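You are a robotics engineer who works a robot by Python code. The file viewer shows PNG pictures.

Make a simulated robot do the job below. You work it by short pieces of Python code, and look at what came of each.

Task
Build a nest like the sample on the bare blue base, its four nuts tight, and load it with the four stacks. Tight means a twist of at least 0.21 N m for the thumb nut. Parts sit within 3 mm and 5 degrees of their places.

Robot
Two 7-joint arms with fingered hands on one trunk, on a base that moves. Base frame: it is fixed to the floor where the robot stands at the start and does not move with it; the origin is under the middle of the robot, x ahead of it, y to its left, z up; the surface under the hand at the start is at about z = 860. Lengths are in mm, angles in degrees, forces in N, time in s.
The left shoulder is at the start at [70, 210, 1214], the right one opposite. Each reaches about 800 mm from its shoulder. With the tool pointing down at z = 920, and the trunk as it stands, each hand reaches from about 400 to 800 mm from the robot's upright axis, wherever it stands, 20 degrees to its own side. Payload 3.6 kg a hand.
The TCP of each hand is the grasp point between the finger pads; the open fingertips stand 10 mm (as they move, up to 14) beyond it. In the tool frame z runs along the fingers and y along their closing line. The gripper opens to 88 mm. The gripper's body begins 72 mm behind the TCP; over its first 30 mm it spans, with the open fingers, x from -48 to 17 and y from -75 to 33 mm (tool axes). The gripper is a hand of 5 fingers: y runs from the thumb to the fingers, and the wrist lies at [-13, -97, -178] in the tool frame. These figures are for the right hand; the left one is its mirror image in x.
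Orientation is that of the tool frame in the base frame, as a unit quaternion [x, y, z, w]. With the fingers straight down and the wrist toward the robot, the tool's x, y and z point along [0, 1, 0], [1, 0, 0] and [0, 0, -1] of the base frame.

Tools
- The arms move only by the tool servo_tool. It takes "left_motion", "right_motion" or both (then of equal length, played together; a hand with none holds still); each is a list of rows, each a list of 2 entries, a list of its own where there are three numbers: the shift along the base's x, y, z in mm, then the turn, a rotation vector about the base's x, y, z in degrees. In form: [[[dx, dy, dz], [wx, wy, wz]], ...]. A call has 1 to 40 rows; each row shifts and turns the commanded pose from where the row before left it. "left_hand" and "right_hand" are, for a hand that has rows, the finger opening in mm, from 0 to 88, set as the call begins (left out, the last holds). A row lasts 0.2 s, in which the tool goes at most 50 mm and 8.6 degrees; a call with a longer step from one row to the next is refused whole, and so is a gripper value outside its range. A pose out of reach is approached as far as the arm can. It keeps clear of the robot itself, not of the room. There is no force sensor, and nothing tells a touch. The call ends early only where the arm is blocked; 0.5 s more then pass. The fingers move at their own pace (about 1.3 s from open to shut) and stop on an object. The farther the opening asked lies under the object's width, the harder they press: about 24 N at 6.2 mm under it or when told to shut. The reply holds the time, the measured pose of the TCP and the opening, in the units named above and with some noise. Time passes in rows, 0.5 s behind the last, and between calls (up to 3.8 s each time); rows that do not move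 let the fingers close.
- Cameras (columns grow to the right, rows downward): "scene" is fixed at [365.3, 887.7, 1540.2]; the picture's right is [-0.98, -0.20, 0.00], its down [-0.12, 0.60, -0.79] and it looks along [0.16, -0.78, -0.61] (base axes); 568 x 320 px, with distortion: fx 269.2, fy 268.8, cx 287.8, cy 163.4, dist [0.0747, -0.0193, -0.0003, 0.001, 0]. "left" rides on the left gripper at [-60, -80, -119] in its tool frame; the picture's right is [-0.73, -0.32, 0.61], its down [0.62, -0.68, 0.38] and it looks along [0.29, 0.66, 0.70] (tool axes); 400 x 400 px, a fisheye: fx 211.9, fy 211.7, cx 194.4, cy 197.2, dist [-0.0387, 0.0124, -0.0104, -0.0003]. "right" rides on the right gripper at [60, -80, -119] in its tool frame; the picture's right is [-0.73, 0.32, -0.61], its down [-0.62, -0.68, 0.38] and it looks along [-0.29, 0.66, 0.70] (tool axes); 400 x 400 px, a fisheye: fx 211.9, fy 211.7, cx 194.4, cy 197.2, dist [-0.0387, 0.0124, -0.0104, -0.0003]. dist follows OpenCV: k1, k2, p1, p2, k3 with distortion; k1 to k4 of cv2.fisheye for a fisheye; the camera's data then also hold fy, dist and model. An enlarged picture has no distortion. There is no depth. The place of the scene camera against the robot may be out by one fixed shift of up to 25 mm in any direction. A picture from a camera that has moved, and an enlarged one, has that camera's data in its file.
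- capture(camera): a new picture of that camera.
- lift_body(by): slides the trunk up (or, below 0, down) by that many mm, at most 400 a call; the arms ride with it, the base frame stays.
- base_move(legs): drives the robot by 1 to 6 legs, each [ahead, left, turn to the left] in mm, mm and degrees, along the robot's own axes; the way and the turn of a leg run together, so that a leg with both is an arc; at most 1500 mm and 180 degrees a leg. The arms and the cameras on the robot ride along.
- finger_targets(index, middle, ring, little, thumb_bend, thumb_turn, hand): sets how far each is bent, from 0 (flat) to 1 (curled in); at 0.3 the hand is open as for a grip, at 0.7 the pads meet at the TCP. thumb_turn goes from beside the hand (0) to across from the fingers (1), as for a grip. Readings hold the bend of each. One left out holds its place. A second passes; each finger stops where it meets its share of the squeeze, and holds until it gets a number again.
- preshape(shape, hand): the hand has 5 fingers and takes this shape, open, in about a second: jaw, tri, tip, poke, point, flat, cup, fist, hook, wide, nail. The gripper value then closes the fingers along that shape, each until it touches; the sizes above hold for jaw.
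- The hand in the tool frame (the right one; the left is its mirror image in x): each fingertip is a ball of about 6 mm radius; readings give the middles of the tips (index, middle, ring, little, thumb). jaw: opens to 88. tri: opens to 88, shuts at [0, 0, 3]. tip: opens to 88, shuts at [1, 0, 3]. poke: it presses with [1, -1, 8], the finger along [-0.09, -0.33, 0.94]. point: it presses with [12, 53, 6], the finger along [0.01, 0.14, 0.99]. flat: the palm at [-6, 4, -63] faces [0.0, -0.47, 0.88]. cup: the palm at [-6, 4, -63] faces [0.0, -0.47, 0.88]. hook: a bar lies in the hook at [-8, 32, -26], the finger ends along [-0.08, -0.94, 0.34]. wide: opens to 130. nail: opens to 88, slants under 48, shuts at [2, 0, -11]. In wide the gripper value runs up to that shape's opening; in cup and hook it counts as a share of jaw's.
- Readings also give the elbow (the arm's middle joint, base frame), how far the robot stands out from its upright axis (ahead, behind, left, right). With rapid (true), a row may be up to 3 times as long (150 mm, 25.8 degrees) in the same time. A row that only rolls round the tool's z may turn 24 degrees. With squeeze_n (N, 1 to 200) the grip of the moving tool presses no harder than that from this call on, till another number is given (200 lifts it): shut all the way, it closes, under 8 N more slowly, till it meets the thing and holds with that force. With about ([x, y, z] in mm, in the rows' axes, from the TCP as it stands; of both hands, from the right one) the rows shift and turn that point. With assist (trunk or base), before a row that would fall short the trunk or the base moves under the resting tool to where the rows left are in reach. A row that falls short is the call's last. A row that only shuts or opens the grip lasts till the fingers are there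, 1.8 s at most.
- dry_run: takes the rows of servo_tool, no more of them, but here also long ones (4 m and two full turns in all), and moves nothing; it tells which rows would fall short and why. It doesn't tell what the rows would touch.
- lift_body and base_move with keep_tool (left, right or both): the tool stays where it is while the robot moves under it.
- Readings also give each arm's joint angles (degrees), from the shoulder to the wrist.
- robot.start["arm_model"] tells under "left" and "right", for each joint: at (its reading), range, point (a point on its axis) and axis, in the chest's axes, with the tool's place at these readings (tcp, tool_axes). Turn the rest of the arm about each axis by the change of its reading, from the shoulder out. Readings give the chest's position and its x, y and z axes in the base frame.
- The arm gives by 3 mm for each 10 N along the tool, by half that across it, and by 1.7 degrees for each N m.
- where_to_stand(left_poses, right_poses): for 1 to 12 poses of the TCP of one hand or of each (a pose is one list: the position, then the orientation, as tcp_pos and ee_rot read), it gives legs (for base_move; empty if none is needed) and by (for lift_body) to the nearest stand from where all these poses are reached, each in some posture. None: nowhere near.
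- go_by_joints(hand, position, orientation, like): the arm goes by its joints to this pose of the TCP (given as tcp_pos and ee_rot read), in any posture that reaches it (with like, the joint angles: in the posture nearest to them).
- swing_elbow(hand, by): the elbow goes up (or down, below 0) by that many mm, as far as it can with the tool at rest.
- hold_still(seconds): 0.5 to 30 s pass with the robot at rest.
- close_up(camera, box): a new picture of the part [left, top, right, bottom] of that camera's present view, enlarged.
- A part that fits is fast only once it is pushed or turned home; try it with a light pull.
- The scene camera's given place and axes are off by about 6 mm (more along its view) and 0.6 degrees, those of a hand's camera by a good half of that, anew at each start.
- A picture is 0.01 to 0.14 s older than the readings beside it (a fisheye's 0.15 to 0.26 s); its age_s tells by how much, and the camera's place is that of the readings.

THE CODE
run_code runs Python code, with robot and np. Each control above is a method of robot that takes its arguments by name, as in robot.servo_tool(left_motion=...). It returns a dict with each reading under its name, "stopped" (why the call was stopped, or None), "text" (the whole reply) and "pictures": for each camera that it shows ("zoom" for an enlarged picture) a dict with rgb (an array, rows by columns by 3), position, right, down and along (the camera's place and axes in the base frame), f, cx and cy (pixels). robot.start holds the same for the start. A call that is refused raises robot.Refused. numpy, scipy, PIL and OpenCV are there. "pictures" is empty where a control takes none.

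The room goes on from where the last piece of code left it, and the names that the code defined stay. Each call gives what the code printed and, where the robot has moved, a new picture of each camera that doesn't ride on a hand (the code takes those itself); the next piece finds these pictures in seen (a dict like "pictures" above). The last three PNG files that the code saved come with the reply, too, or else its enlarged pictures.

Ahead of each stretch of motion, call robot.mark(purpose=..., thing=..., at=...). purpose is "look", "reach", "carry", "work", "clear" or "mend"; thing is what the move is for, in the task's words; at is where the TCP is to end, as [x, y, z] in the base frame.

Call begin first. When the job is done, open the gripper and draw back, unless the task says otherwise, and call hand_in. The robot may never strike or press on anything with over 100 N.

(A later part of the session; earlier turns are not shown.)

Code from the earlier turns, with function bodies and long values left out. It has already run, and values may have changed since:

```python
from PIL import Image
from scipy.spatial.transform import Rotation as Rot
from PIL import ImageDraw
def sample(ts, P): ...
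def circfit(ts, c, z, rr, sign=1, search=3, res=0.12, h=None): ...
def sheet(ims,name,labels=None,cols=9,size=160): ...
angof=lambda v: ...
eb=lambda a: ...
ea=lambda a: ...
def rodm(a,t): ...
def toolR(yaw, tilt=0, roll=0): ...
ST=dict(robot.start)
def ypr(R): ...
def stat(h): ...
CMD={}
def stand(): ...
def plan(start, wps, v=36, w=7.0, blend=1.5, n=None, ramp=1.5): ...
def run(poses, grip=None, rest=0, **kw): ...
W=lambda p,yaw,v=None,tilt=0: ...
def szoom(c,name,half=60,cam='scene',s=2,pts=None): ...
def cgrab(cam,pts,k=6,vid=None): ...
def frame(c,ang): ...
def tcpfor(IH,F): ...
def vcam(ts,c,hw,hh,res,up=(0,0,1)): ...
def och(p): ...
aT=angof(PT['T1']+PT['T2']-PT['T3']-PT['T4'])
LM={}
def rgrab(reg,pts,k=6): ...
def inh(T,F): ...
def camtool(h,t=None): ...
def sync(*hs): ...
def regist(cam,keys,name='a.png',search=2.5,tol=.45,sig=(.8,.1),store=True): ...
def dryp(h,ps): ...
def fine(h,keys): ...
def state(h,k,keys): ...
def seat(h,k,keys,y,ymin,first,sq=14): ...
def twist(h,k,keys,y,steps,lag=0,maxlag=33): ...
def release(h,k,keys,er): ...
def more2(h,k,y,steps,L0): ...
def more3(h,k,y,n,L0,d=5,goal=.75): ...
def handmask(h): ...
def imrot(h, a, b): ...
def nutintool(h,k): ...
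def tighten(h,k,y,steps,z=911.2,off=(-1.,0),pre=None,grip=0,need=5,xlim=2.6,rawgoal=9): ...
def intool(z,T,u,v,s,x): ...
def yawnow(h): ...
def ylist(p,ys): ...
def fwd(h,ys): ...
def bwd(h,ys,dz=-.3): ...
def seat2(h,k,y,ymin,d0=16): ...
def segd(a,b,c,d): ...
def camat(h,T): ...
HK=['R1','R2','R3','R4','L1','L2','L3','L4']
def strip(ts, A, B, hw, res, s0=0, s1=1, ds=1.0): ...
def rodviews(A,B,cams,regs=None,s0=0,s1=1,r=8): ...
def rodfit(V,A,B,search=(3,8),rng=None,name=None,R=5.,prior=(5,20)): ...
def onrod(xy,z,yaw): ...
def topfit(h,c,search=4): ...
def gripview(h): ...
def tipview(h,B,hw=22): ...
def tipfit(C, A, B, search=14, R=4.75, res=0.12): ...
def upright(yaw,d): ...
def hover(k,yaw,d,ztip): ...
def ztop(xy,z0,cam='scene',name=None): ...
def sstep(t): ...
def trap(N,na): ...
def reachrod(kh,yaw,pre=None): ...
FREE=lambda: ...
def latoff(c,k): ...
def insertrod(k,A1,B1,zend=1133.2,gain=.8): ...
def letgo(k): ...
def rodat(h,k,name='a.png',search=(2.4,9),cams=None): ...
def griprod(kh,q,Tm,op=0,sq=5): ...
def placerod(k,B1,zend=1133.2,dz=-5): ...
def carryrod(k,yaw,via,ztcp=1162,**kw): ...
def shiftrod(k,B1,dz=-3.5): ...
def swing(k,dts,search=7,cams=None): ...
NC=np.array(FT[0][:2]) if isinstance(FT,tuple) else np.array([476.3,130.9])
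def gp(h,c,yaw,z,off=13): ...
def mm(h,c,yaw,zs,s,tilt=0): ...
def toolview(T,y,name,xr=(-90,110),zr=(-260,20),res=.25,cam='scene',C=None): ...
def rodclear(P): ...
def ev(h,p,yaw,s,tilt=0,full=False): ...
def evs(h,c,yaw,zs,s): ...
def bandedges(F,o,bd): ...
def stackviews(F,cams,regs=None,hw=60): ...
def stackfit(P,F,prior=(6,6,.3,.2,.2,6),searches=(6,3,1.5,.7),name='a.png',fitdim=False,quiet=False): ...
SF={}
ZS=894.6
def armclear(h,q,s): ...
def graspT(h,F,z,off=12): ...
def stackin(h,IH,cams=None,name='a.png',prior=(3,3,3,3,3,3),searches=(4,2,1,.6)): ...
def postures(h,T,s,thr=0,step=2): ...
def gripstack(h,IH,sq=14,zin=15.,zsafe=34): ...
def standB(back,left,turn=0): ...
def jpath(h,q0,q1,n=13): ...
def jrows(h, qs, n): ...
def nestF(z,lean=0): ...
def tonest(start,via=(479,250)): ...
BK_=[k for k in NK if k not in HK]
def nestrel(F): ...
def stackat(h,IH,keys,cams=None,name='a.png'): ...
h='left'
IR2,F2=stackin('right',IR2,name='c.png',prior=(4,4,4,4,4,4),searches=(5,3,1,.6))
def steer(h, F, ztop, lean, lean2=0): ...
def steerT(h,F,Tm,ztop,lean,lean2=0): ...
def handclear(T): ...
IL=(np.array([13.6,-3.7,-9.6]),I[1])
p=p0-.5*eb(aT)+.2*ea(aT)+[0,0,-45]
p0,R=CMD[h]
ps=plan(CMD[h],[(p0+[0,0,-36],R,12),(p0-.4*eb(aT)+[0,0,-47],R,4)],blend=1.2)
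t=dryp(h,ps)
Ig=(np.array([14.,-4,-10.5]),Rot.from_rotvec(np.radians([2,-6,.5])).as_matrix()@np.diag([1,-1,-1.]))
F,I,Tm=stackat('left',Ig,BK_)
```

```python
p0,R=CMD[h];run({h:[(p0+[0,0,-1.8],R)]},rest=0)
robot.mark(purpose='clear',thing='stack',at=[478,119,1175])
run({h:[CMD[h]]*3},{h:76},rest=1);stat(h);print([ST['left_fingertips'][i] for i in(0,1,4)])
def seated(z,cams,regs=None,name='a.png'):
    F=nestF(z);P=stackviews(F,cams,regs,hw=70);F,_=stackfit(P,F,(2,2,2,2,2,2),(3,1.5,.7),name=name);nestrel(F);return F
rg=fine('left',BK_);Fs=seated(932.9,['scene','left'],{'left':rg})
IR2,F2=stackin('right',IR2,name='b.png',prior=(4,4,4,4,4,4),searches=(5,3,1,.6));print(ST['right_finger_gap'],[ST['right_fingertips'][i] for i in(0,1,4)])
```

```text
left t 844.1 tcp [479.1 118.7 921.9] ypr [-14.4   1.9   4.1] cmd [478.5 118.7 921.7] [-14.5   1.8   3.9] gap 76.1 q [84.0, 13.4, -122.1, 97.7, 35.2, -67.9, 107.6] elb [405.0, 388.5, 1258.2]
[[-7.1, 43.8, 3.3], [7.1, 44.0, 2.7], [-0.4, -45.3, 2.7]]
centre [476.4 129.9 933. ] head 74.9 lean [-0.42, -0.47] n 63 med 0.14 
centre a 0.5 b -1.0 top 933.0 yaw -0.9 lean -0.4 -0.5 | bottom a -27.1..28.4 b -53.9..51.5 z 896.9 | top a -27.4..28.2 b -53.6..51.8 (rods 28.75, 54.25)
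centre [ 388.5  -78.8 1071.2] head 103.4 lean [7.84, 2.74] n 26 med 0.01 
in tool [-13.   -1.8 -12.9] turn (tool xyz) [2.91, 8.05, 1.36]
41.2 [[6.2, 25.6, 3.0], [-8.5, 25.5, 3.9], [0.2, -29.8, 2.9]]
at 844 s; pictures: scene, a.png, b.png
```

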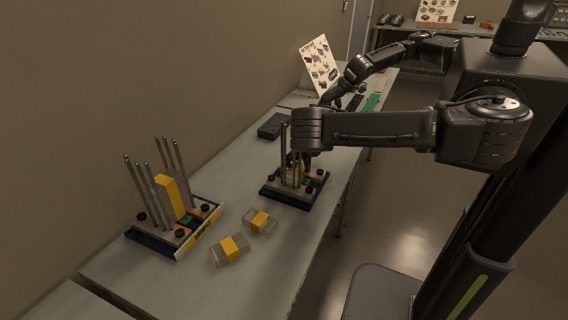

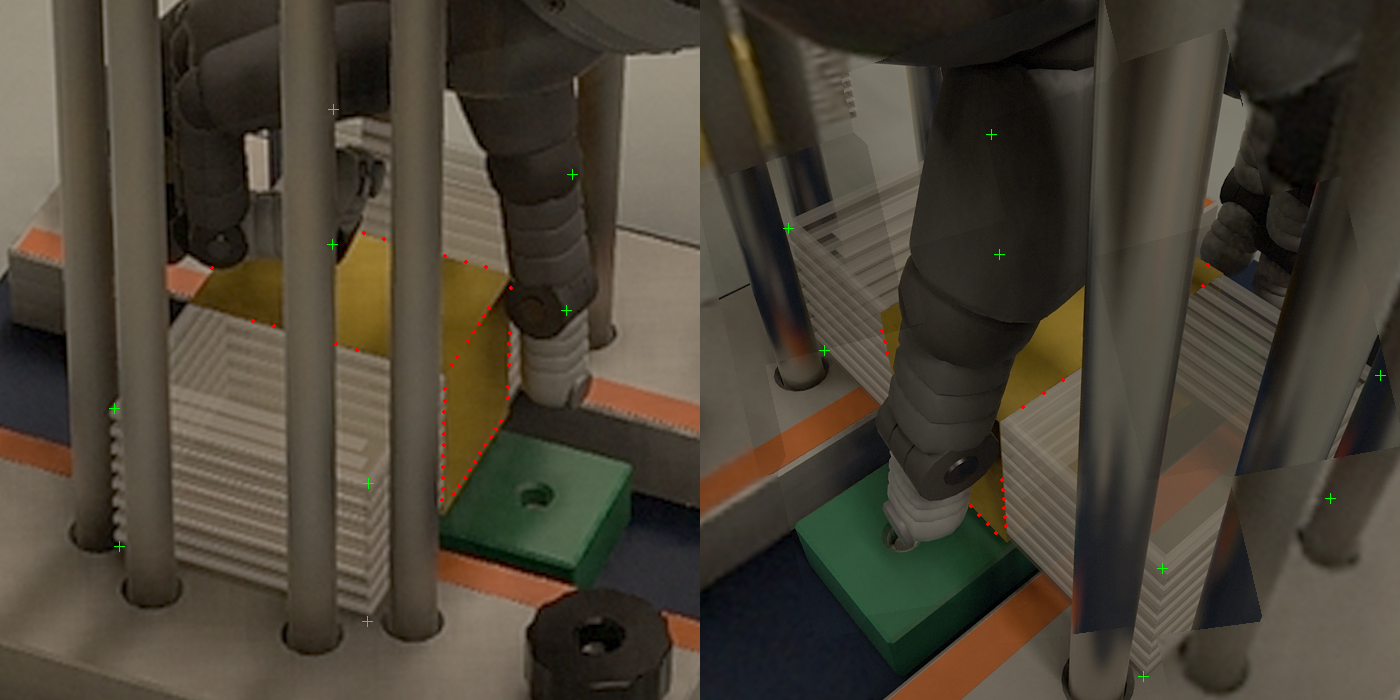

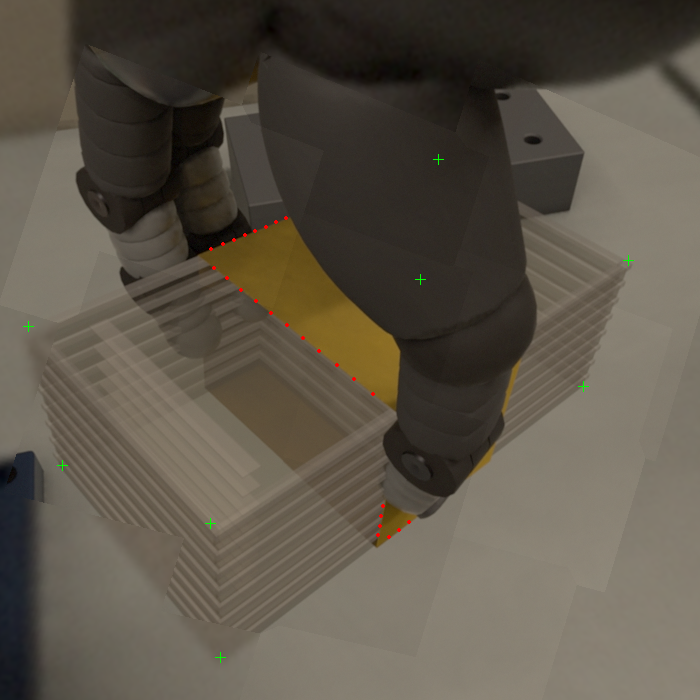

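```python
sync('right');pr0,Rr=CMD['right'];pl0,Rl=CMD['left']
tgt=np.array([420,-85,880.3]);pr=plan(CMD['right'],[(tgt+[0,0,22],toolR(15),24),(tgt,toolR(15),6)],blend=1.5)
pl=plan(CMD['left'],[(pl0+[0,0,25],Rl,12),(pl0+[0,0,258],Rl,26)],blend=1.5);n=max(len(pr),len(pl));print(len(pr),len(pl),dryp('right',pr),dryp('left',pl))
robot.mark(purpose='mend',thing='stack',at=[float(x) for x in tgt])
run({'right':pr,'left':pl},rest=0,squeeze_n=10);stat('left');stat('right')
I0,F2=stackin('right',(np.array([-12,-1.5,-14.5]),np.diag([1,-1,-1.])),name='b.png',prior=(4,4,4,3,3,3),searches=(5,3,1,.6))
Fs=seated(932.9,['scene']);sheet([ztop(LM[k][0],1147) for k in HK],'c.png',HK,cols=8,size=180)
```

```text
12 13 every row is in reach every row is in reach
left t 847.2 tcp [ 477.3  117.8 1178.4] ypr [-14.5   1.9   4. ] cmd [ 478.5  118.7 1179.7] [-14.5   1.8   3.9] gap 76.1 q [124.2, 17.1, -117.4, 110.8, 74.6, -67.7, 95.1] elb [365.1, 416.5, 1461.3]
right t 847.2 tcp [419.5 -83.3 881.5] ypr [15.1  0.2 -0.1] cmd [420.  -85.  880.3] [15. -0.  0.] gap 41.8 q [57.5, 55.2, -93.5, 101.3, 37.2, -33.3, 42.3] elb [110.7, -259.3, 1195.8]
centre [421.1 -94.1 896.1] head 104.4 lean [0.7, 1.77] n 25 med 0.04 
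in tool [-10.8  -2.  -14.3] turn (tool xyz) [1.9, 0.81, 0.58]
centre [476.3 130.8 933.6] head 74.9 lean [0.16, 0.01] n 65 med 0.05 
centre a 0.0 b 0.0 top 933.6 yaw -0.8 lean 0.2 0.0 | bottom a -27.7..27.8 b -52.6..52.7 z 897.9 | top a -27.7..27.8 b -52.7..52.7 (rods 28.75, 54.25)
at 847 s; pictures: scene, b.png, a.png, c.png
```

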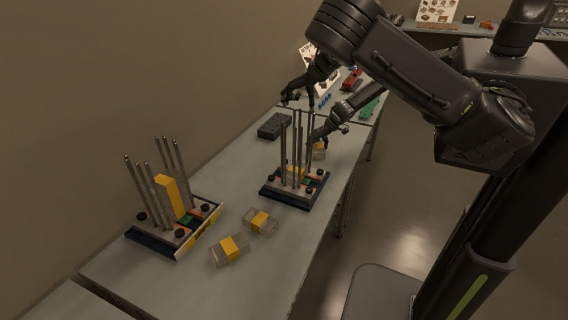

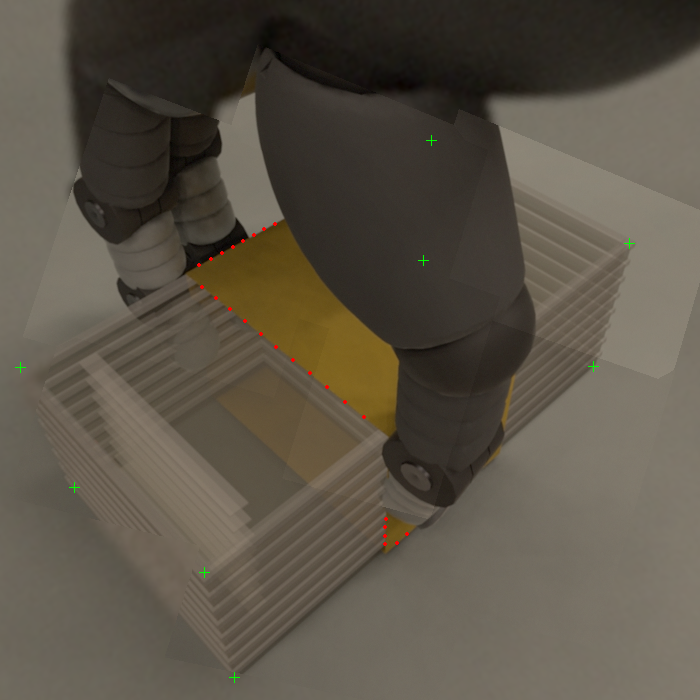

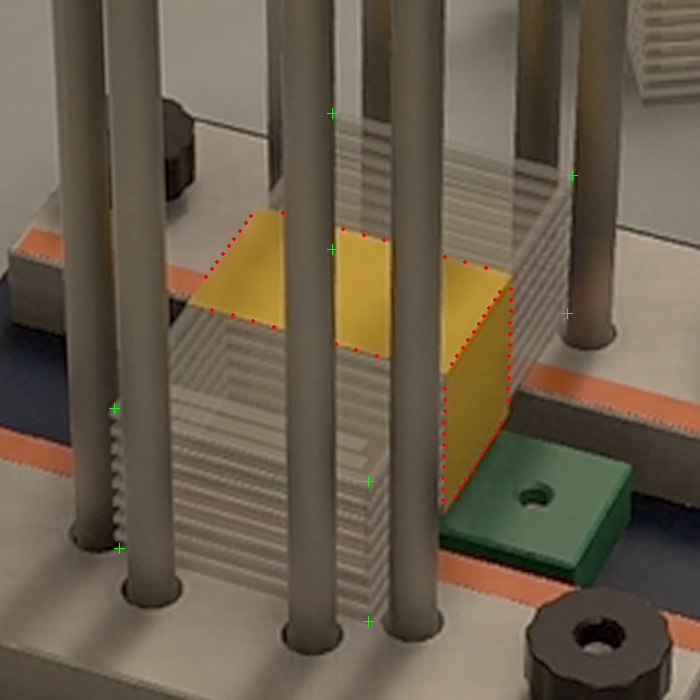

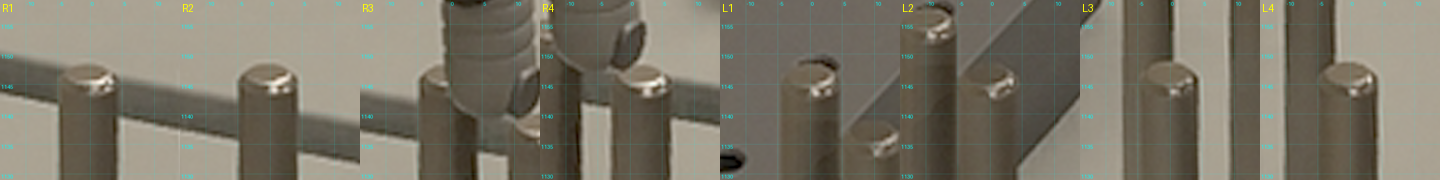

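```python
T4h=graspT('left',SF['S4'],926)
wl=[W([492,265,1186],-24),(T4h[0]+[-25,-30,150],T4h[1]),(T4h[0],T4h[1],26)];pl=plan(CMD['left'],wl,v=42,blend=2);t=dryp('left',pl+[graspT('left',SF['S4'],880)]);print(len(pl),t);assert 'every' in t
robot.mark(purpose='reach',thing='stack',at=[float(x) for x in graspT('left',SF['S4'],880)[0]])
run({'left':pl,'right':[CMD['right']]},{'right':70},rest=2);stat('left');stat('right');print([ST['right_fingertips'][i] for i in(0,1,4)])
Tm=camtool('right');F0=frame([421,-94,ZS],104.4);P=stackviews(F0,['right'],hw=70);F,_=stackfit(P,F0,(4,4,3,.1,.1,3));IH=inh(Tm,F);print('in tool',IH[0],angof(F[1][:,0])-ypr(Tm[1])[0])
Tm=camtool('left');P=stackviews(SF['S4'],['left'],hw=70);F,_=stackfit(P,SF['S4'],(4,4,3,.1,.1,3),name='b.png');IH4=inh(Tm,F);print('in tool',IH4[0],angof(F[1][:,0])-ypr(Tm[1])[0])
```

```text
17 every row is in reach
left t 851.9 tcp [605.5 451.7 924.2] ypr [-44.2   0.1  -0. ] cmd [604.3 452.  926. ] [-44.2  -0.    0. ] gap 76.1 q [80.8, 62.3, -115.7, 79.5, 114.2, -20.9, -31.3] elb [318.9, 632.6, 1265.1]
right t 851.9 tcp [421.7 -84.2 881.2] ypr [15.   0.1 -0.1] cmd [420.  -85.  880.3] [15. -0.  0.] gap 70.8 q [57.5, 55.1, -93.6, 101.0, 37.5, -33.0, 42.0] elb [110.1, -261.2, 1194.2]
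[[8.0, 41.1, 4.2], [-7.2, 39.6, 3.8], [-0.1, -42.0, 2.6]]
centre [420.6 -94.6 894. ] head 104.4 lean [0.01, 0.0] n 34 med 0.02 
in tool [-11.2  -3.2 -14.3] 89.2911956319277
centre [613.3 459.8 894.1] head 46.0 lean [-0.01, -0.01] n 51 med 0.04 
in tool [12.9  0.5 28.8] 90.16103214669141
at 852 s; pictures: scene, a.png, b.png
```

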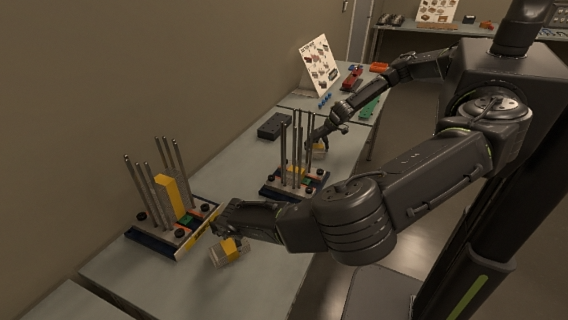

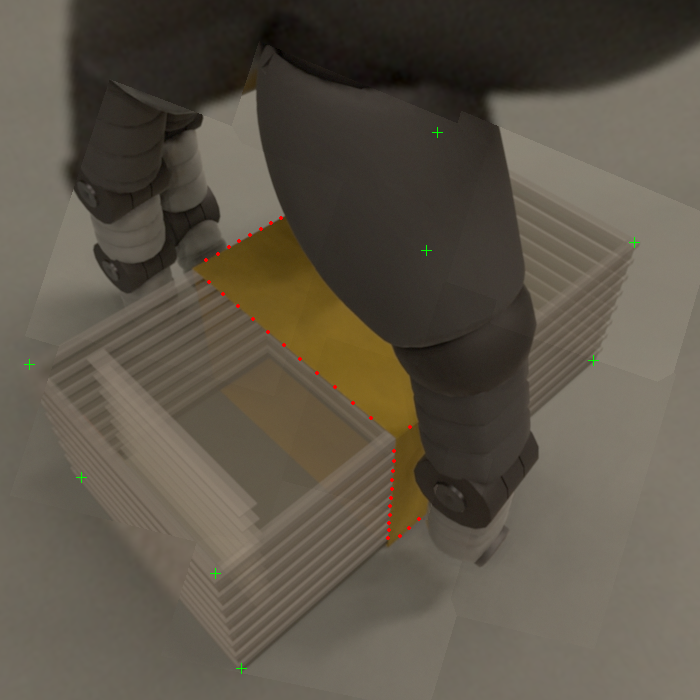

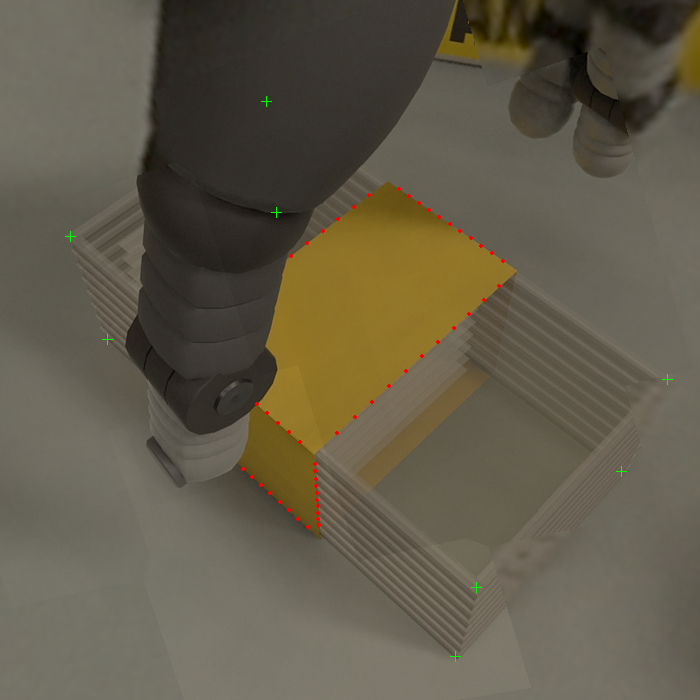

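```python
import inspect
print(CMD); print(IH); print(IH4); print(BK_)
stat('right'); stat('left')
```

```text
{'left': (array([604.3, 452. , 926. ]), array([[ 0.7,  0.7,  0. ],
       [ 0.7, -0.7,  0. ],
       [ 0. ,  0. , -1. ]])), 'right': (array([420. , -85. , 880.3]), array([[-0.3,  1. ,  0. ],
       [ 1. ,  0.3,  0. ],
       [ 0. ,  0. , -1. ]]))}
(array([-11.2,  -3.2, -14.3]), array([[ 1.,  0., -0.],
       [ 0., -1.,  0.],
       [-0., -0., -1.]]))
(array([12.9,  0.5, 28.8]), array([[ 1., -0., -0.],
       [-0., -1.,  0.],
       [-0., -0., -1.]]))
['E1', 'E2', 'K1', 'K2', 'K3', 'K4']
right t 851.9 tcp [421.7 -84.2 881.2] ypr [15.   0.1 -0.1] cmd [420.  -85.  880.3] [15. -0.  0.] gap 70.8 q [57.5, 55.1, -93.6, 101.0, 37.5, -33.0, 42.0] elb [110.1, -261.2, 1194.2]
left t 851.9 tcp [605.5 451.7 924.2] ypr [-44.2   0.1  -0. ] cmd [604.3 452.  926. ] [-44.2  -0.    0. ] gap 76.1 q [80.8, 62.3, -115.7, 79.5, 114.2, -20.9, -31.3] elb [318.9, 632.6, 1265.1]
at 852 s; pictures: none, as the robot has not moved
```

```python
h='right'
p0,R=CMD[h];dy=np.degrees(np.arctan2(-(IH[1][1,0]),IH[1][0,0]));R2=rodm(np.array([0,0,1.]),np.radians(dy))@R
p=p0+R@IH[0]-R2@np.array([-12.,0,-15.]);print(p-p0,dy)
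robot.mark(purpose='reach',thing='second stack',at=[float(v) for v in p])
run({h:plan(CMD[h],[(p,R2,8)],blend=.5)},rest=0)
run({h:[CMD[h]]},{h:0},rest=1,squeeze_n=14)
print('gap',ST[h+'_finger_gap'],[ST[h+'_fingertips'][i] for i in(0,1,4)])
stat(h)
IHr,Fr=stackin(h,(np.array([-12.,0,-15.]),np.diag([1,-1,-1.])),cams=['right'])
# carry path (dry run only)
Ft=nestF(1192,0);Tt=tcpfor(IHr,Ft);print(Tt[0],ypr(Tt[1]))
```

```text
[-3.1 -0.  -0.7] -0.7088066274632456
gap 50.3 [[7.3, 31.4, 2.9], [-6.5, 31.6, 2.1], [0.3, -31.3, 2.4]]
right t 854.0 tcp [417.8 -82.8 880.8] ypr [14.5 -0.   0. ] cmd [416.9 -85.  879.6] [14.3 -0.   0. ] gap 50.3 q [57.0, 55.4, -93.2, 101.5, 36.5, -33.5, 43.1] elb [105.5, -259.0, 1192.6]
centre [420.  -96.  895.7] head 104.1 lean [0.06, 0.38] n 23 med 0.05 
in tool [-11.9  -0.7 -14.6] turn (tool xyz) [0.39, 0.12, 0.43]
[ 479.9  142.2 1177.4] [-13.8   0.4  -0.1]
at 854 s; pictures: scene, a.png
```

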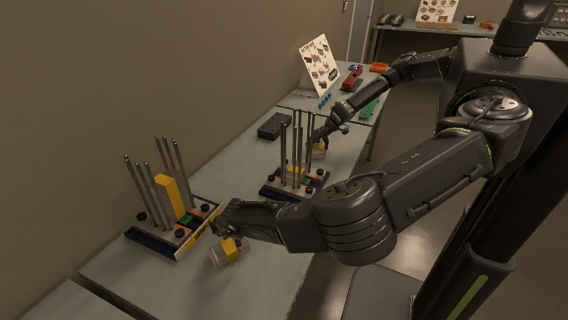

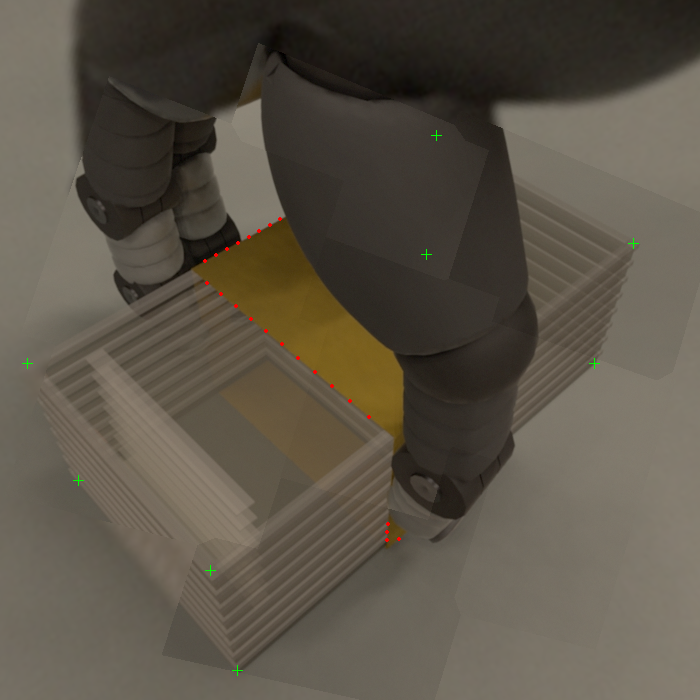

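```python
h='right';p0,R0=CMD[h]
Tt=tcpfor(IHr,nestF(1194,0));Rt=toolR(-14)
Tt=(Tt[0],Rt)
ps=plan(CMD[h],[(p0+[0,0,30],R0,12),(np.array([422,-65,1203.]),toolR(4),30),(np.array([Tt[0][0],Tt[0][1],1203.]),Rt,28),(Tt[0],Rt,12)],blend=1.6)
t=dryp(h,ps);print(len(ps),t)
print([np.round(p[0]).tolist() for p in ps])
if 'every' in t:
    robot.mark(purpose='carry',thing='second stack into the nest',at=[float(v) for v in Tt[0]])
    run({h:ps},rest=1);stat(h)
    F,IHr,Tm=stackat(h,IHr,['tL2','tL3','tL4','tR4']+BK_)
    print(handclear(Tm))
```

```text
24 every row is in reach
[[417.0, -85.0, 883.0], [417.0, -85.0, 894.0], [417.0, -85.0, 907.0], [417.0, -84.0, 929.0], [418.0, -82.0, 958.0], [418.0, -80.0, 987.0], [419.0, -78.0, 1016.0], [419.0, -76.0, 1046.0], [420.0, -74.0, 1075.0], [420.0, -72.0, 1105.0], [421.0, -70.0, 1134.0], [421.0, -68.0, 1163.0], [422.0, -64.0, 1190.0], [427.0, -47.0, 1202.0], [434.0, -21.0, 1203.0], [442.0, 5.0, 1203.0], [449.0, 32.0, 1203.0], [456.0, 58.0, 1203.0], [464.0, 85.0, 1203.0], [471.0, 111.0, 1203.0], [477.0, 134.0, 1201.0], [480.0, 142.0, 1193.0], [480.0, 142.0, 1183.0], [480.0, 142.0, 1179.0]]
right t 859.9 tcp [ 482.1  142.4 1180.5] ypr [-13.8  -0.   -0.4] cmd [ 479.9  142.2 1179.4] [-14.  -0.   0.] gap 47.3 q [121.4, 12.1, -113.4, 105.2, 77.4, -68.3, 96.9] elb [251.3, -93.4, 1453.5]
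reg right [-0.52, 0.53, -0.25, 0.01, -0.02, -0.12] {'tL2': 0.08, 'tL3': 0.11, 'tL4': 0.08, 'E2': 0.06, 'K1': 0.03, 'K3': 0.05, 'K4': 0.05}
centre [ 477.5  130.  1194.3] head 76.2 lean [2.3, 0.22] n 57 med 0.05 
tool [ 480.9  142.1 1179.6] [-13.9   0.   -0.2] cmd [ 479.9  142.2 1179.4] in tool [-12.6  -0.5 -14.7] [0.26, 2.52, -0.12]
centre a 1.3 b 0.2 top 1194.3 yaw 0.5 lean 2.3 0.2 | bottom a -26.2..28.7 b -51.6..53.3 z 1156.7 | top a -26.1..28.8 b -53.0..52.0 (rods 28.75, 54.25)
{'flange': 9.4, 'hand': 7.6, 'bracket': 12.5}
at 860 s; pictures: scene, b.png, a.png
```

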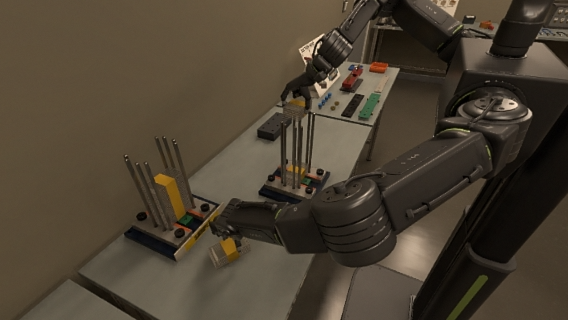

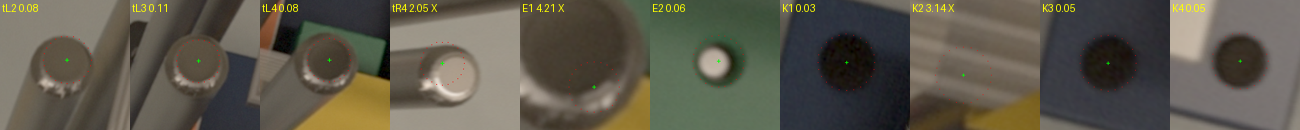

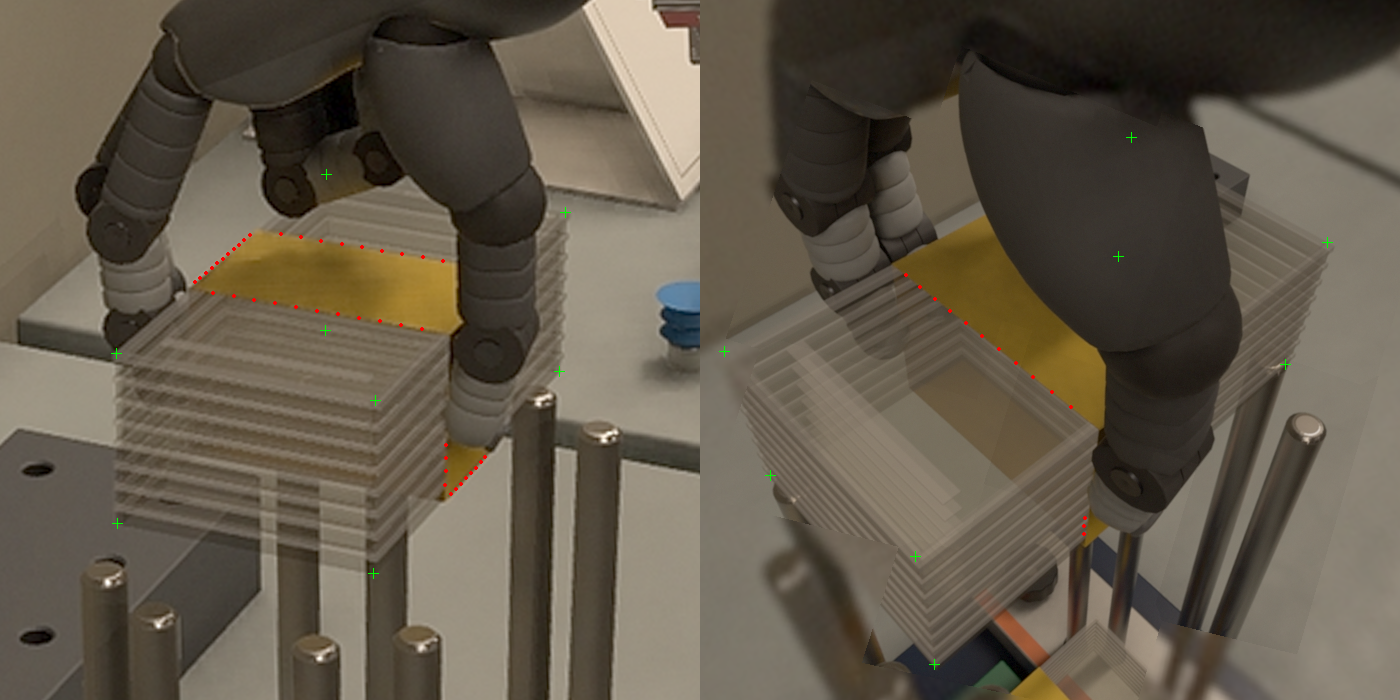

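```python
Ra=frame([0,0,0],aT)[1]
for k in HK: print(k,Ra.T@(np.array(LM['t'+k][0])-[*NC,0]), LM['t'+k][1:])
rg=regist(h,['tL2','tL3','tL4']+BK_,name='b.png',sig=(3,.4),tol=.7,store=False,search=4)
out=[]
for k in ['R4','R3','R2','R1','L1','L4']:
    c=np.array(LM['t'+k][0]);row=[]
    for C in (cgrab('scene',[c]),rgrab(rg,[c])):
        try:
            p=vcam(C,c,15,15,.1);row.append(p)
        except Exception as e: print(e)
    out.append(row)
print(out[0][0].keys())
```

```text
R1 [  33.5  -48.  1146.9] ((3.2, 3.6), 1, 1.0)
R2 [  17.   -59.  1146.9] ((3.2, 3.6), 1, 1.0)
R3 [ -17.   -59.  1146.9] ((3.2, 3.6), 1, 1.0)
R4 [ -33.5  -48.  1146.9] ((3.2, 3.6), 1, 1.0)
L1 [  33.5   48.  1146.9] ((3.2, 3.6), 1, 1.0)
L2 [  17.    59.  1146.9] ((3.2, 3.6), 1, 1.0)
L3 [ -17.    59.  1146.9] ((3.2, 3.6), 1, 1.0)
L4 [ -33.5   48.  1146.9] ((3.2, 3.6), 1, 1.0)
reg right [-0.67, 0.53, -0.16, 0.01, -0.04, -0.1] {'tL2': 0.08, 'tL3': 0.06, 'tL4': 0.08, 'E2': 0.08, 'K1': 0.05, 'K3': 0.06, 'K4': 0.05}
dict_keys(['rgb', 'position', 'right', 'down', 'along', 'f', 'cx', 'cy'])
at 860 s; pictures: b.png
```

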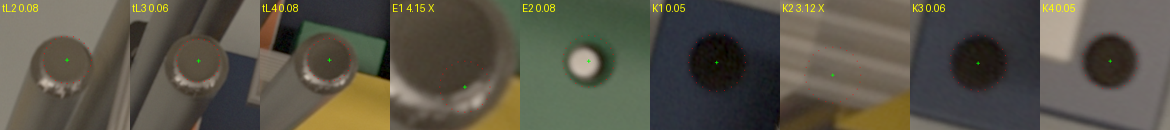

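```python
ims=[];lab=[];rays={}
for k in HK:
    c=np.array(LM['t'+k][0])
    for cam in('scene','right'):
        try:
            C=cgrab('scene',[c]) if cam=='scene' else rgrab(rg,[c])
            P,r,s_,im=circfit(C,c,c[2],LM['t'+k][1],sign=1,search=4)
            d=Ra.T@(P-c);print(k,cam,np.round(d,2),round(r,2),np.round(s_,2));ims.append(im);lab.append(k+cam);rays[k,cam]=(np.array(C[0]['position']),P)
        except Exception as e: print(k,cam,'err',str(e)[:60])
sheet(ims,'a.png',lab,cols=8,size=160)
for k in ['R4','R3']:
    A=np.zeros((3,3));b=np.zeros(3)
    for cam in('scene','right'):
        o,P=rays[k,cam];d=(P-o)/np.linalg.norm(P-o);M=np.eye(3)-np.outer(d,d);A+=M;b+=M@o
    X=np.linalg.solve(A,b);print(k,'triang',np.round(Ra.T@(X-LM['t'+k][0]),2))
```

```text
R1 scene [-2.5  1.6  0. ] 3.2 0.08
R1 right [2.6 2.1 0. ] 3.45 0.03
R2 scene [1.9 2.4 0. ] 3.55 0.07
R2 right [-0.3 -0.   0. ] 3.4 0.03
R3 scene [0.8 0.1 0. ] 3.2 0.17
R3 right [-1.1 -3.3  0. ] 3.55 0.1
R4 scene [-1.7 -0.5  0. ] 3.2 0.17
R4 right [-1.3  2.3  0. ] 3.2 0.12
L1 scene [-0.5 -1.   0. ] 3.25 0.19
L1 right [-1.1  2.3  0. ] 3.2 0.13
L2 scene [ 0.6 -0.2  0. ] 3.6 0.14
L2 right [-0.1  0.   0. ] 3.45 0.18
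L3 scene [ 1.1 -0.7  0. ] 3.6 0.15
L3 right [0.3 0.1 0. ] 3.3 0.12
L4 scene [-0.1 -0.3  0. ] 3.2 0.15
L4 right [ 0.1 -0.1  0. ] 3.2 0.23
R4 triang [-2.6  3.9  2.3]
R3 triang [ 1.5 -5.8 -3.1]
at 860 s; pictures: a.png
```

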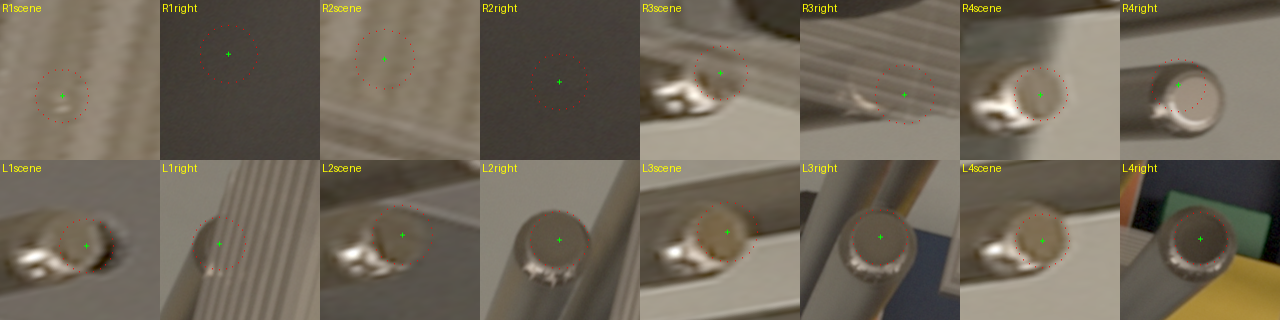

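```python
h='right';p0,R0=CMD[h];R1=toolR(-14.4)
d=np.r_[-1.3*np.array(ea(aT))[:2]-.6*np.array(eb(aT))[:2],0]
ps=plan(CMD[h],[(p0+d+[0,0,-3],R1,6),(p0+d+[0,0,-26],R1,8)],blend=1.)
t=dryp(h,ps);print(len(ps),t)
if 'every' in t:
    robot.mark(purpose='carry',thing='second stack into the nest',at=[float(p0[0]+d[0]),float(p0[1]+d[1]),954.])
    run({h:ps},rest=0);stat(h)
    F,IHr,Tm=stackat(h,IHr,['tL2','tL3','tL4','E2','K1','K3','K4'])
    print(handclear(Tm))
    pd=plan(CMD[h],[(CMD[h][0]*[1,1,0]+[0,0,954],R1,14)]);print(dryp(h,pd))
```

```text
5 every row is in reach
right t 861.3 tcp [ 479.   142.9 1155.6] ypr [-14.4  -0.   -0.3] cmd [ 478.5  142.  1153.4] [-14.4  -0.    0. ] gap 47.4 q [119.0, 11.3, -115.0, 106.2, 73.9, -67.9, 100.3] elb [262.4, -93.4, 1441.2]
reg right [0.49, -1.13, 0.88, 0.04, 0.02, -0.12] {'tL4': 0.02, 'E2': 0.11, 'K1': 0.06, 'K3': 0.07, 'K4': 0.06}
centre [ 475.4  129.3 1168.1] head 73.7 lean [2.79, 0.1] n 57 med 0.05 
tool [ 479.6  141.6 1155.2] [-14.3  -0.1  -0.3] cmd [ 478.5  142.  1153.4] in tool [-13.   -1.1 -12.8] [-0.02, 3.05, 1.96]
centre a -0.5 b -0.8 top 1168.1 yaw -2.0 lean 2.8 0.1 | bottom a -29.3..28.3 b -53.2..53.2 z 1130.1 | top a -29.3..28.3 b -54.8..51.5 (rods 28.75, 54.25)
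{'flange': 9.2, 'hand': 6.9, 'bracket': 13.3}
every row is in reach
at 861 s; pictures: scene, b.png, a.png
```

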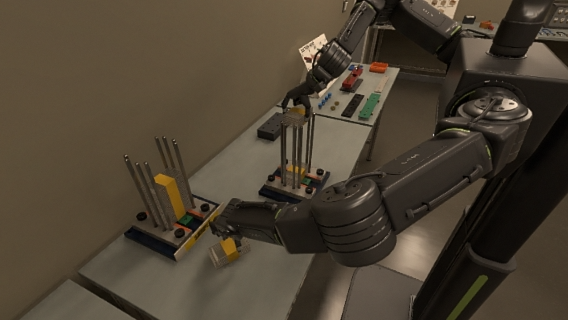

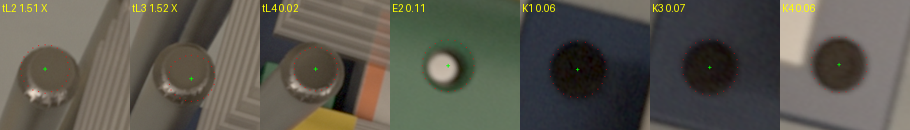

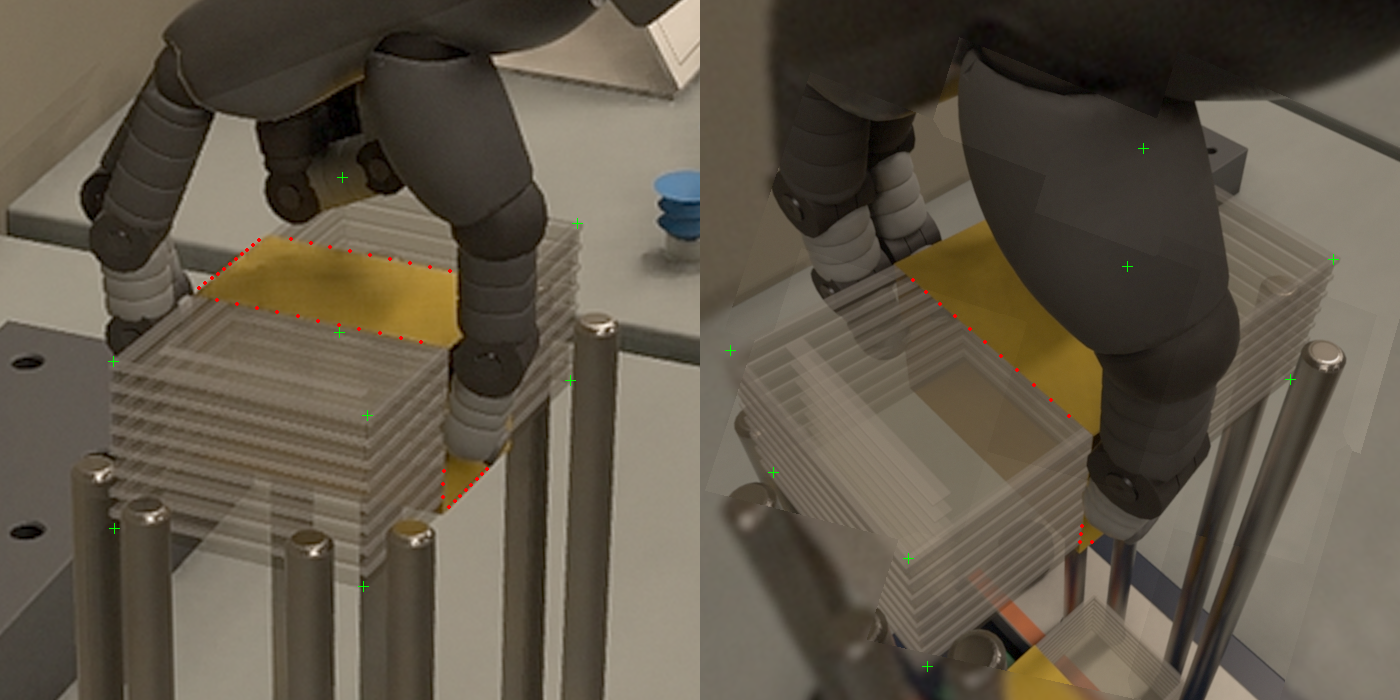

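```python
F,IHr,Tm=stackat(h,(np.array([-12.6,-.5,-14.7]),IHr[1]),['tL2','tL3','tL4','E2','K1','K3','K4']);stat(h)
```

```text
reg right [0.41, -1.16, 1.02, 0.05, 0.01, -0.1] {'tL4': 0.04, 'E2': 0.16, 'K1': 0.11, 'K3': 0.15, 'K4': 0.09}
centre [ 475.4  129.3 1168.1] head 73.7 lean [2.83, 0.07] n 57 med 0.05 
tool [ 479.6  141.6 1155.4] [-14.3  -0.1  -0.2] cmd [ 478.5  142.  1153.4] in tool [-13.   -1.  -12.7] [-0.06, 3.08, 1.96]
centre a -0.5 b -0.9 top 1168.1 yaw -2.0 lean 2.8 0.1 | bottom a -29.3..28.4 b -53.2..53.1 z 1130.0 | top a -29.3..28.3 b -54.9..51.4 (rods 28.75, 54.25)
right t 861.3 tcp [ 479.   142.9 1155.6] ypr [-14.4  -0.   -0.3] cmd [ 478.5  142.  1153.4] [-14.4  -0.    0. ] gap 47.4 q [119.0, 11.3, -115.0, 106.2, 73.9, -67.9, 100.3] elb [262.4, -93.4, 1441.2]
at 861 s; pictures: b.png, a.png
```

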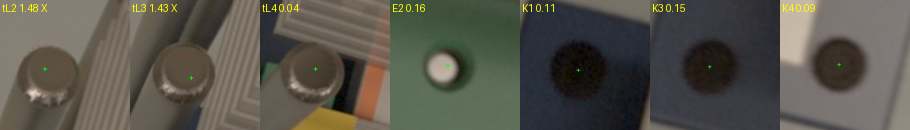

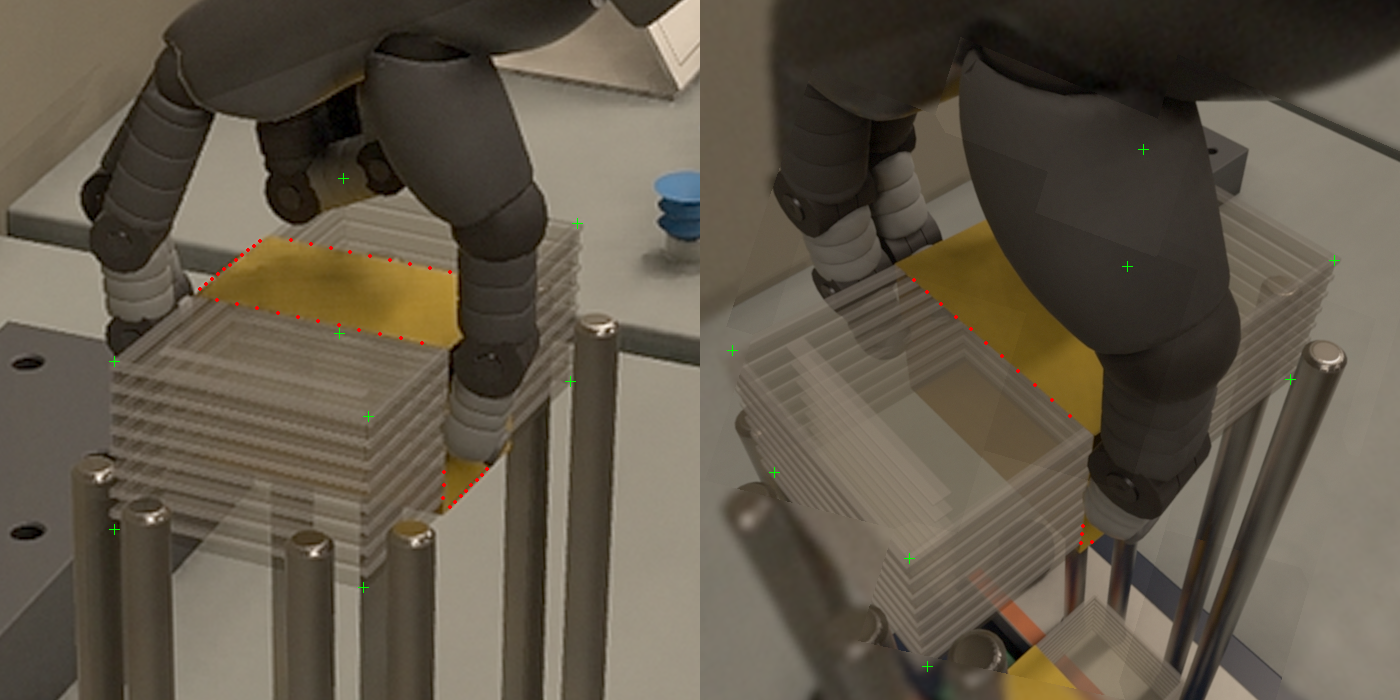

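```python
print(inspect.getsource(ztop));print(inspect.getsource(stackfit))
print([ST[h+'_fingertips'][i] for i in(0,1,4)])
rg=regist(h,['tL4','E2','K1','K3','K4'],name=None,sig=(3,.4),tol=.7,store=False,search=4)
def planev(C,Fp,hw=70,res=.15):
    su=np.arange(-hw,hw,res);P=Fp[0]+su[None,:,None]*(-Fp[1][:,0])+su[:,None,None]*(Fp[1][:,1])
    return Image.fromarray(np.clip(sample(C,P)*1.4,0,255).astype(np.uint8))
G=nestF(1168.1,2.8);G=(G[0]+np.r_[-.5*np.array(ea(aT))[:2]-.9*np.array(eb(aT))[:2],0],G[1])
pts=[G[0]+G[1]@np.array([x,y,0]) for x in(-52,-26,0,26,52) for y in(-27,0,27)]
ims=[]
for C in(cgrab('scene',pts),rgrab(rg,pts)):
    im=planev(C,G);d=ImageDraw.Draw(im);c=70/.15
    for X,Y in((52.3,27),(17,27.6)):
        for t in np.linspace(-1,1,21):
            for x,y in((X*t,Y),(X*t,-Y),(X,Y*t),(-X,Y*t)): d.ellipse([c+x/.15-1,c+y/.15-1,c+x/.15+1,c+y/.15+1],fill=(255,0,0))
    ims.append(im.crop((0,180,933,753)))
M=Image.new('RGB',(933,1146));M.paste(ims[0],(0,0));M.paste(ims[1],(0,573));M.save('a.png')
```

```text
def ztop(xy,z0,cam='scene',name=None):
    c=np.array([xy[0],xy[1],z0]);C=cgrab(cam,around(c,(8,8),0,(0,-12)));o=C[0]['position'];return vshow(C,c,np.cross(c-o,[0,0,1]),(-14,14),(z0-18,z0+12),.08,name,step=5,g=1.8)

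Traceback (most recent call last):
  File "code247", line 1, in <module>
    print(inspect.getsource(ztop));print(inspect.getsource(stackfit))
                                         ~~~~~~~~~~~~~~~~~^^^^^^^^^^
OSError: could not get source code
at 861 s; pictures: none, as the robot has not moved
```

```python
print([ST[h+'_fingertips'][i] for i in(0,1,4)])
rg=regist(h,['tL4','E2','K1','K3','K4'],name=None,sig=(3,.4),tol=.7,store=False,search=4)
def planev(C,Fp,hw=70,res=.15):
    su=np.arange(-hw,hw,res);P=Fp[0]+su[None,:,None]*(-Fp[1][:,0])+su[:,None,None]*(Fp[1][:,1])
    return Image.fromarray(np.clip(sample(C,P)*1.4,0,255).astype(np.uint8))
def planshow(G,Cs,name='a.png'):
    ims=[]
    for C in Cs:
        im=planev(C,G);d=ImageDraw.Draw(im);c=70/.15
        for X,Y in((52.3,27),(17,27.6)):
            for t in np.linspace(-1,1,21):
                for x,y in((X*t,Y),(X*t,-Y),(X,Y*t),(-X,Y*t)): d.ellipse([c+x/.15-1,c+y/.15-1,c+x/.15+1,c+y/.15+1],fill=(255,0,0))
        ims.append(im.crop((0,180,933,753)))
    M=Image.new('RGB',(933,573*len(ims)));[M.paste(im,(0,573*i)) for i,im in enumerate(ims)];M.save(name)
G=nestF(1168.1,2.8);G=(G[0]+np.r_[-.5*np.array(ea(aT))[:2]-.9*np.array(eb(aT))[:2],0],G[1])
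pts=[G[0]+G[1]@np.array([x,y,0]) for x in(-52,-26,0,26,52) for y in(-27,0,27)]
planshow(G,(cgrab('scene',pts),rgrab(rg,pts)))
```

```text
[[6.7, 31.5, 2.7], [-7.1, 29.4, 2.6], [1.7, -32.3, 3.2]]
reg right [0.45, -1.18, 0.99, 0.05, 0.02, -0.12] {'tL4': 0.03, 'E2': 0.14, 'K1': 0.1, 'K3': 0.17, 'K4': 0.1}
at 861 s; pictures: a.png
```

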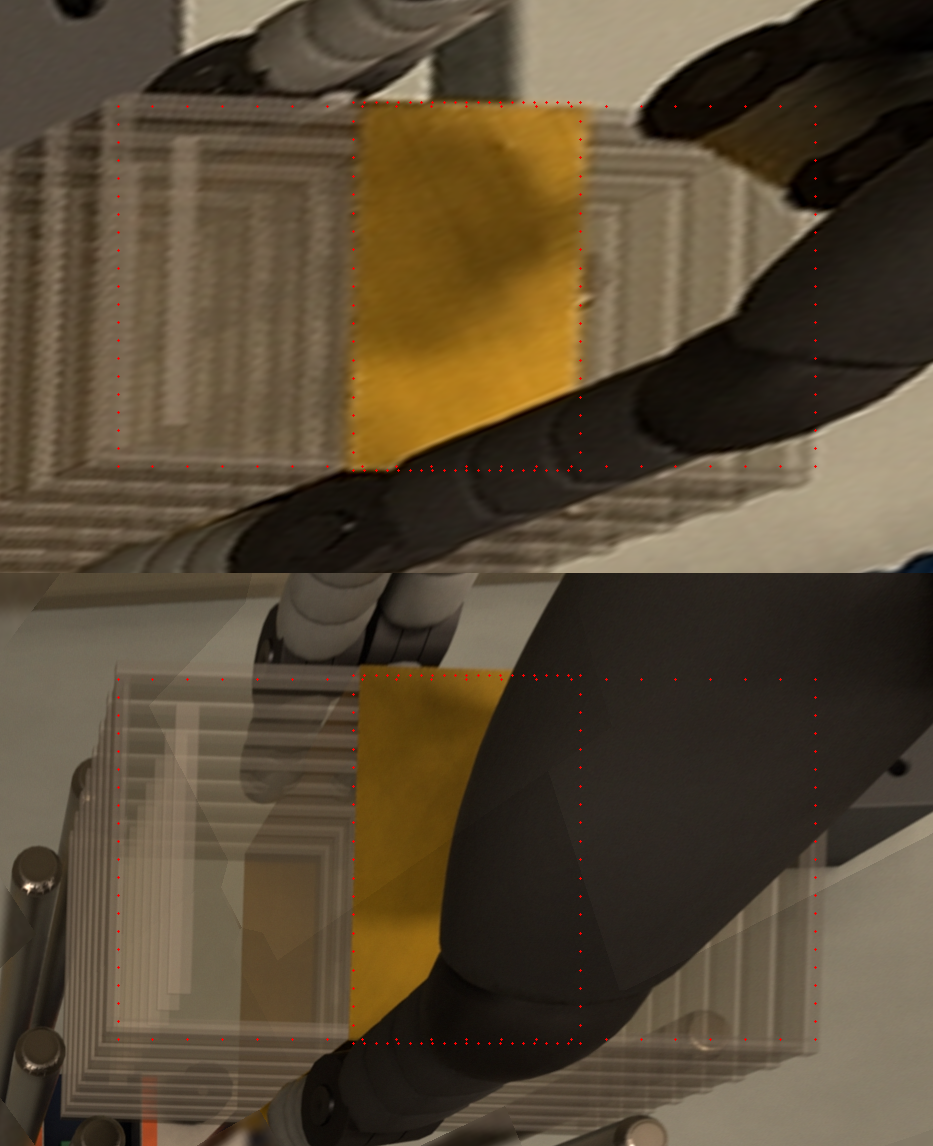

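```python
h='right';p0,R0=CMD[h];dR=rodm(np.array([0,0,1.]),np.radians(1.7));c=F[0]+(p0-Tm[0])
p1=c+dR@(p0-c)+np.r_[.2*np.array(ea(aT))[:2]+.7*np.array(eb(aT))[:2],0];p1[2]=p0[2];R1=dR@R0
ps=plan(CMD[h],[(p1+[0,0,-8],R1,6),(p1*[1,1,0]+[0,0,1060],R1,14)],blend=1.2)
t=dryp(h,ps);print(len(ps),t,p1-p0)
if 'every' in t:
    run({h:ps},rest=1);stat(h)
    F,IHr,Tm=stackat(h,IHr,BK_)
    print(handclear(Tm),armclear(h,ST[h+'_joints'] if h+'_joints' in ST else None,stand()) if h+'_joints' in ST else [k for k in ST if h in k])
    print([ST[h+'_fingertips'][i] for i in(0,1,4)])
```

```text
9 every row is in reach [-0.   0.7  0. ]
right t 863.6 tcp [ 478.1  144.  1062.7] ypr [-12.8   0.1  -0.2] cmd [ 478.5  142.7 1060. ] [-12.7  -0.    0. ] gap 47.5 q [107.5, 9.6, -119.7, 105.9, 59.6, -65.9, 107.4] elb [285.6, -88.0, 1380.0]
reg right [-1.71, 1.33, 0.4, -0.3, -0.06, -0.13] {'E2': 0.28, 'K1': 0.04, 'K3': 0.06, 'K4': 0.03}
centre [ 474.2  128.2 1075.2] head 77.7 lean [2.63, -0.44] n 34 med 0.05 
tool [ 477.1  142.7 1063.7] [-12.8   0.1  -0.5] cmd [ 478.5  142.7 1060. ] in tool [-14.9   0.4 -11.4] [-0.29, 3.15, -0.42]
centre a -1.2 b -2.3 top 1075.2 yaw 1.9 lean 2.6 -0.4 | bottom a -29.9..27.6 b -54.6..51.6 z 1037.2 | top a -30.1..27.4 b -56.2..50.0 (rods 28.75, 54.25)
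{'flange': 9.6, 'hand': 6.7, 'bracket': 16.4} ['right_tcp_pos', 'right_ee_rot', 'right_finger_gap', 'right_shape', 'right_bend', 'right_fingertips', 'right_joint angles', 'right_elbow', "right joints allow a turn about the tool's z of"]
[[7.2, 30.4, 3.5], [-7.1, 29.4, 2.6], [0.0, -32.7, 2.5]]
at 864 s; pictures: scene, b.png, a.png
```

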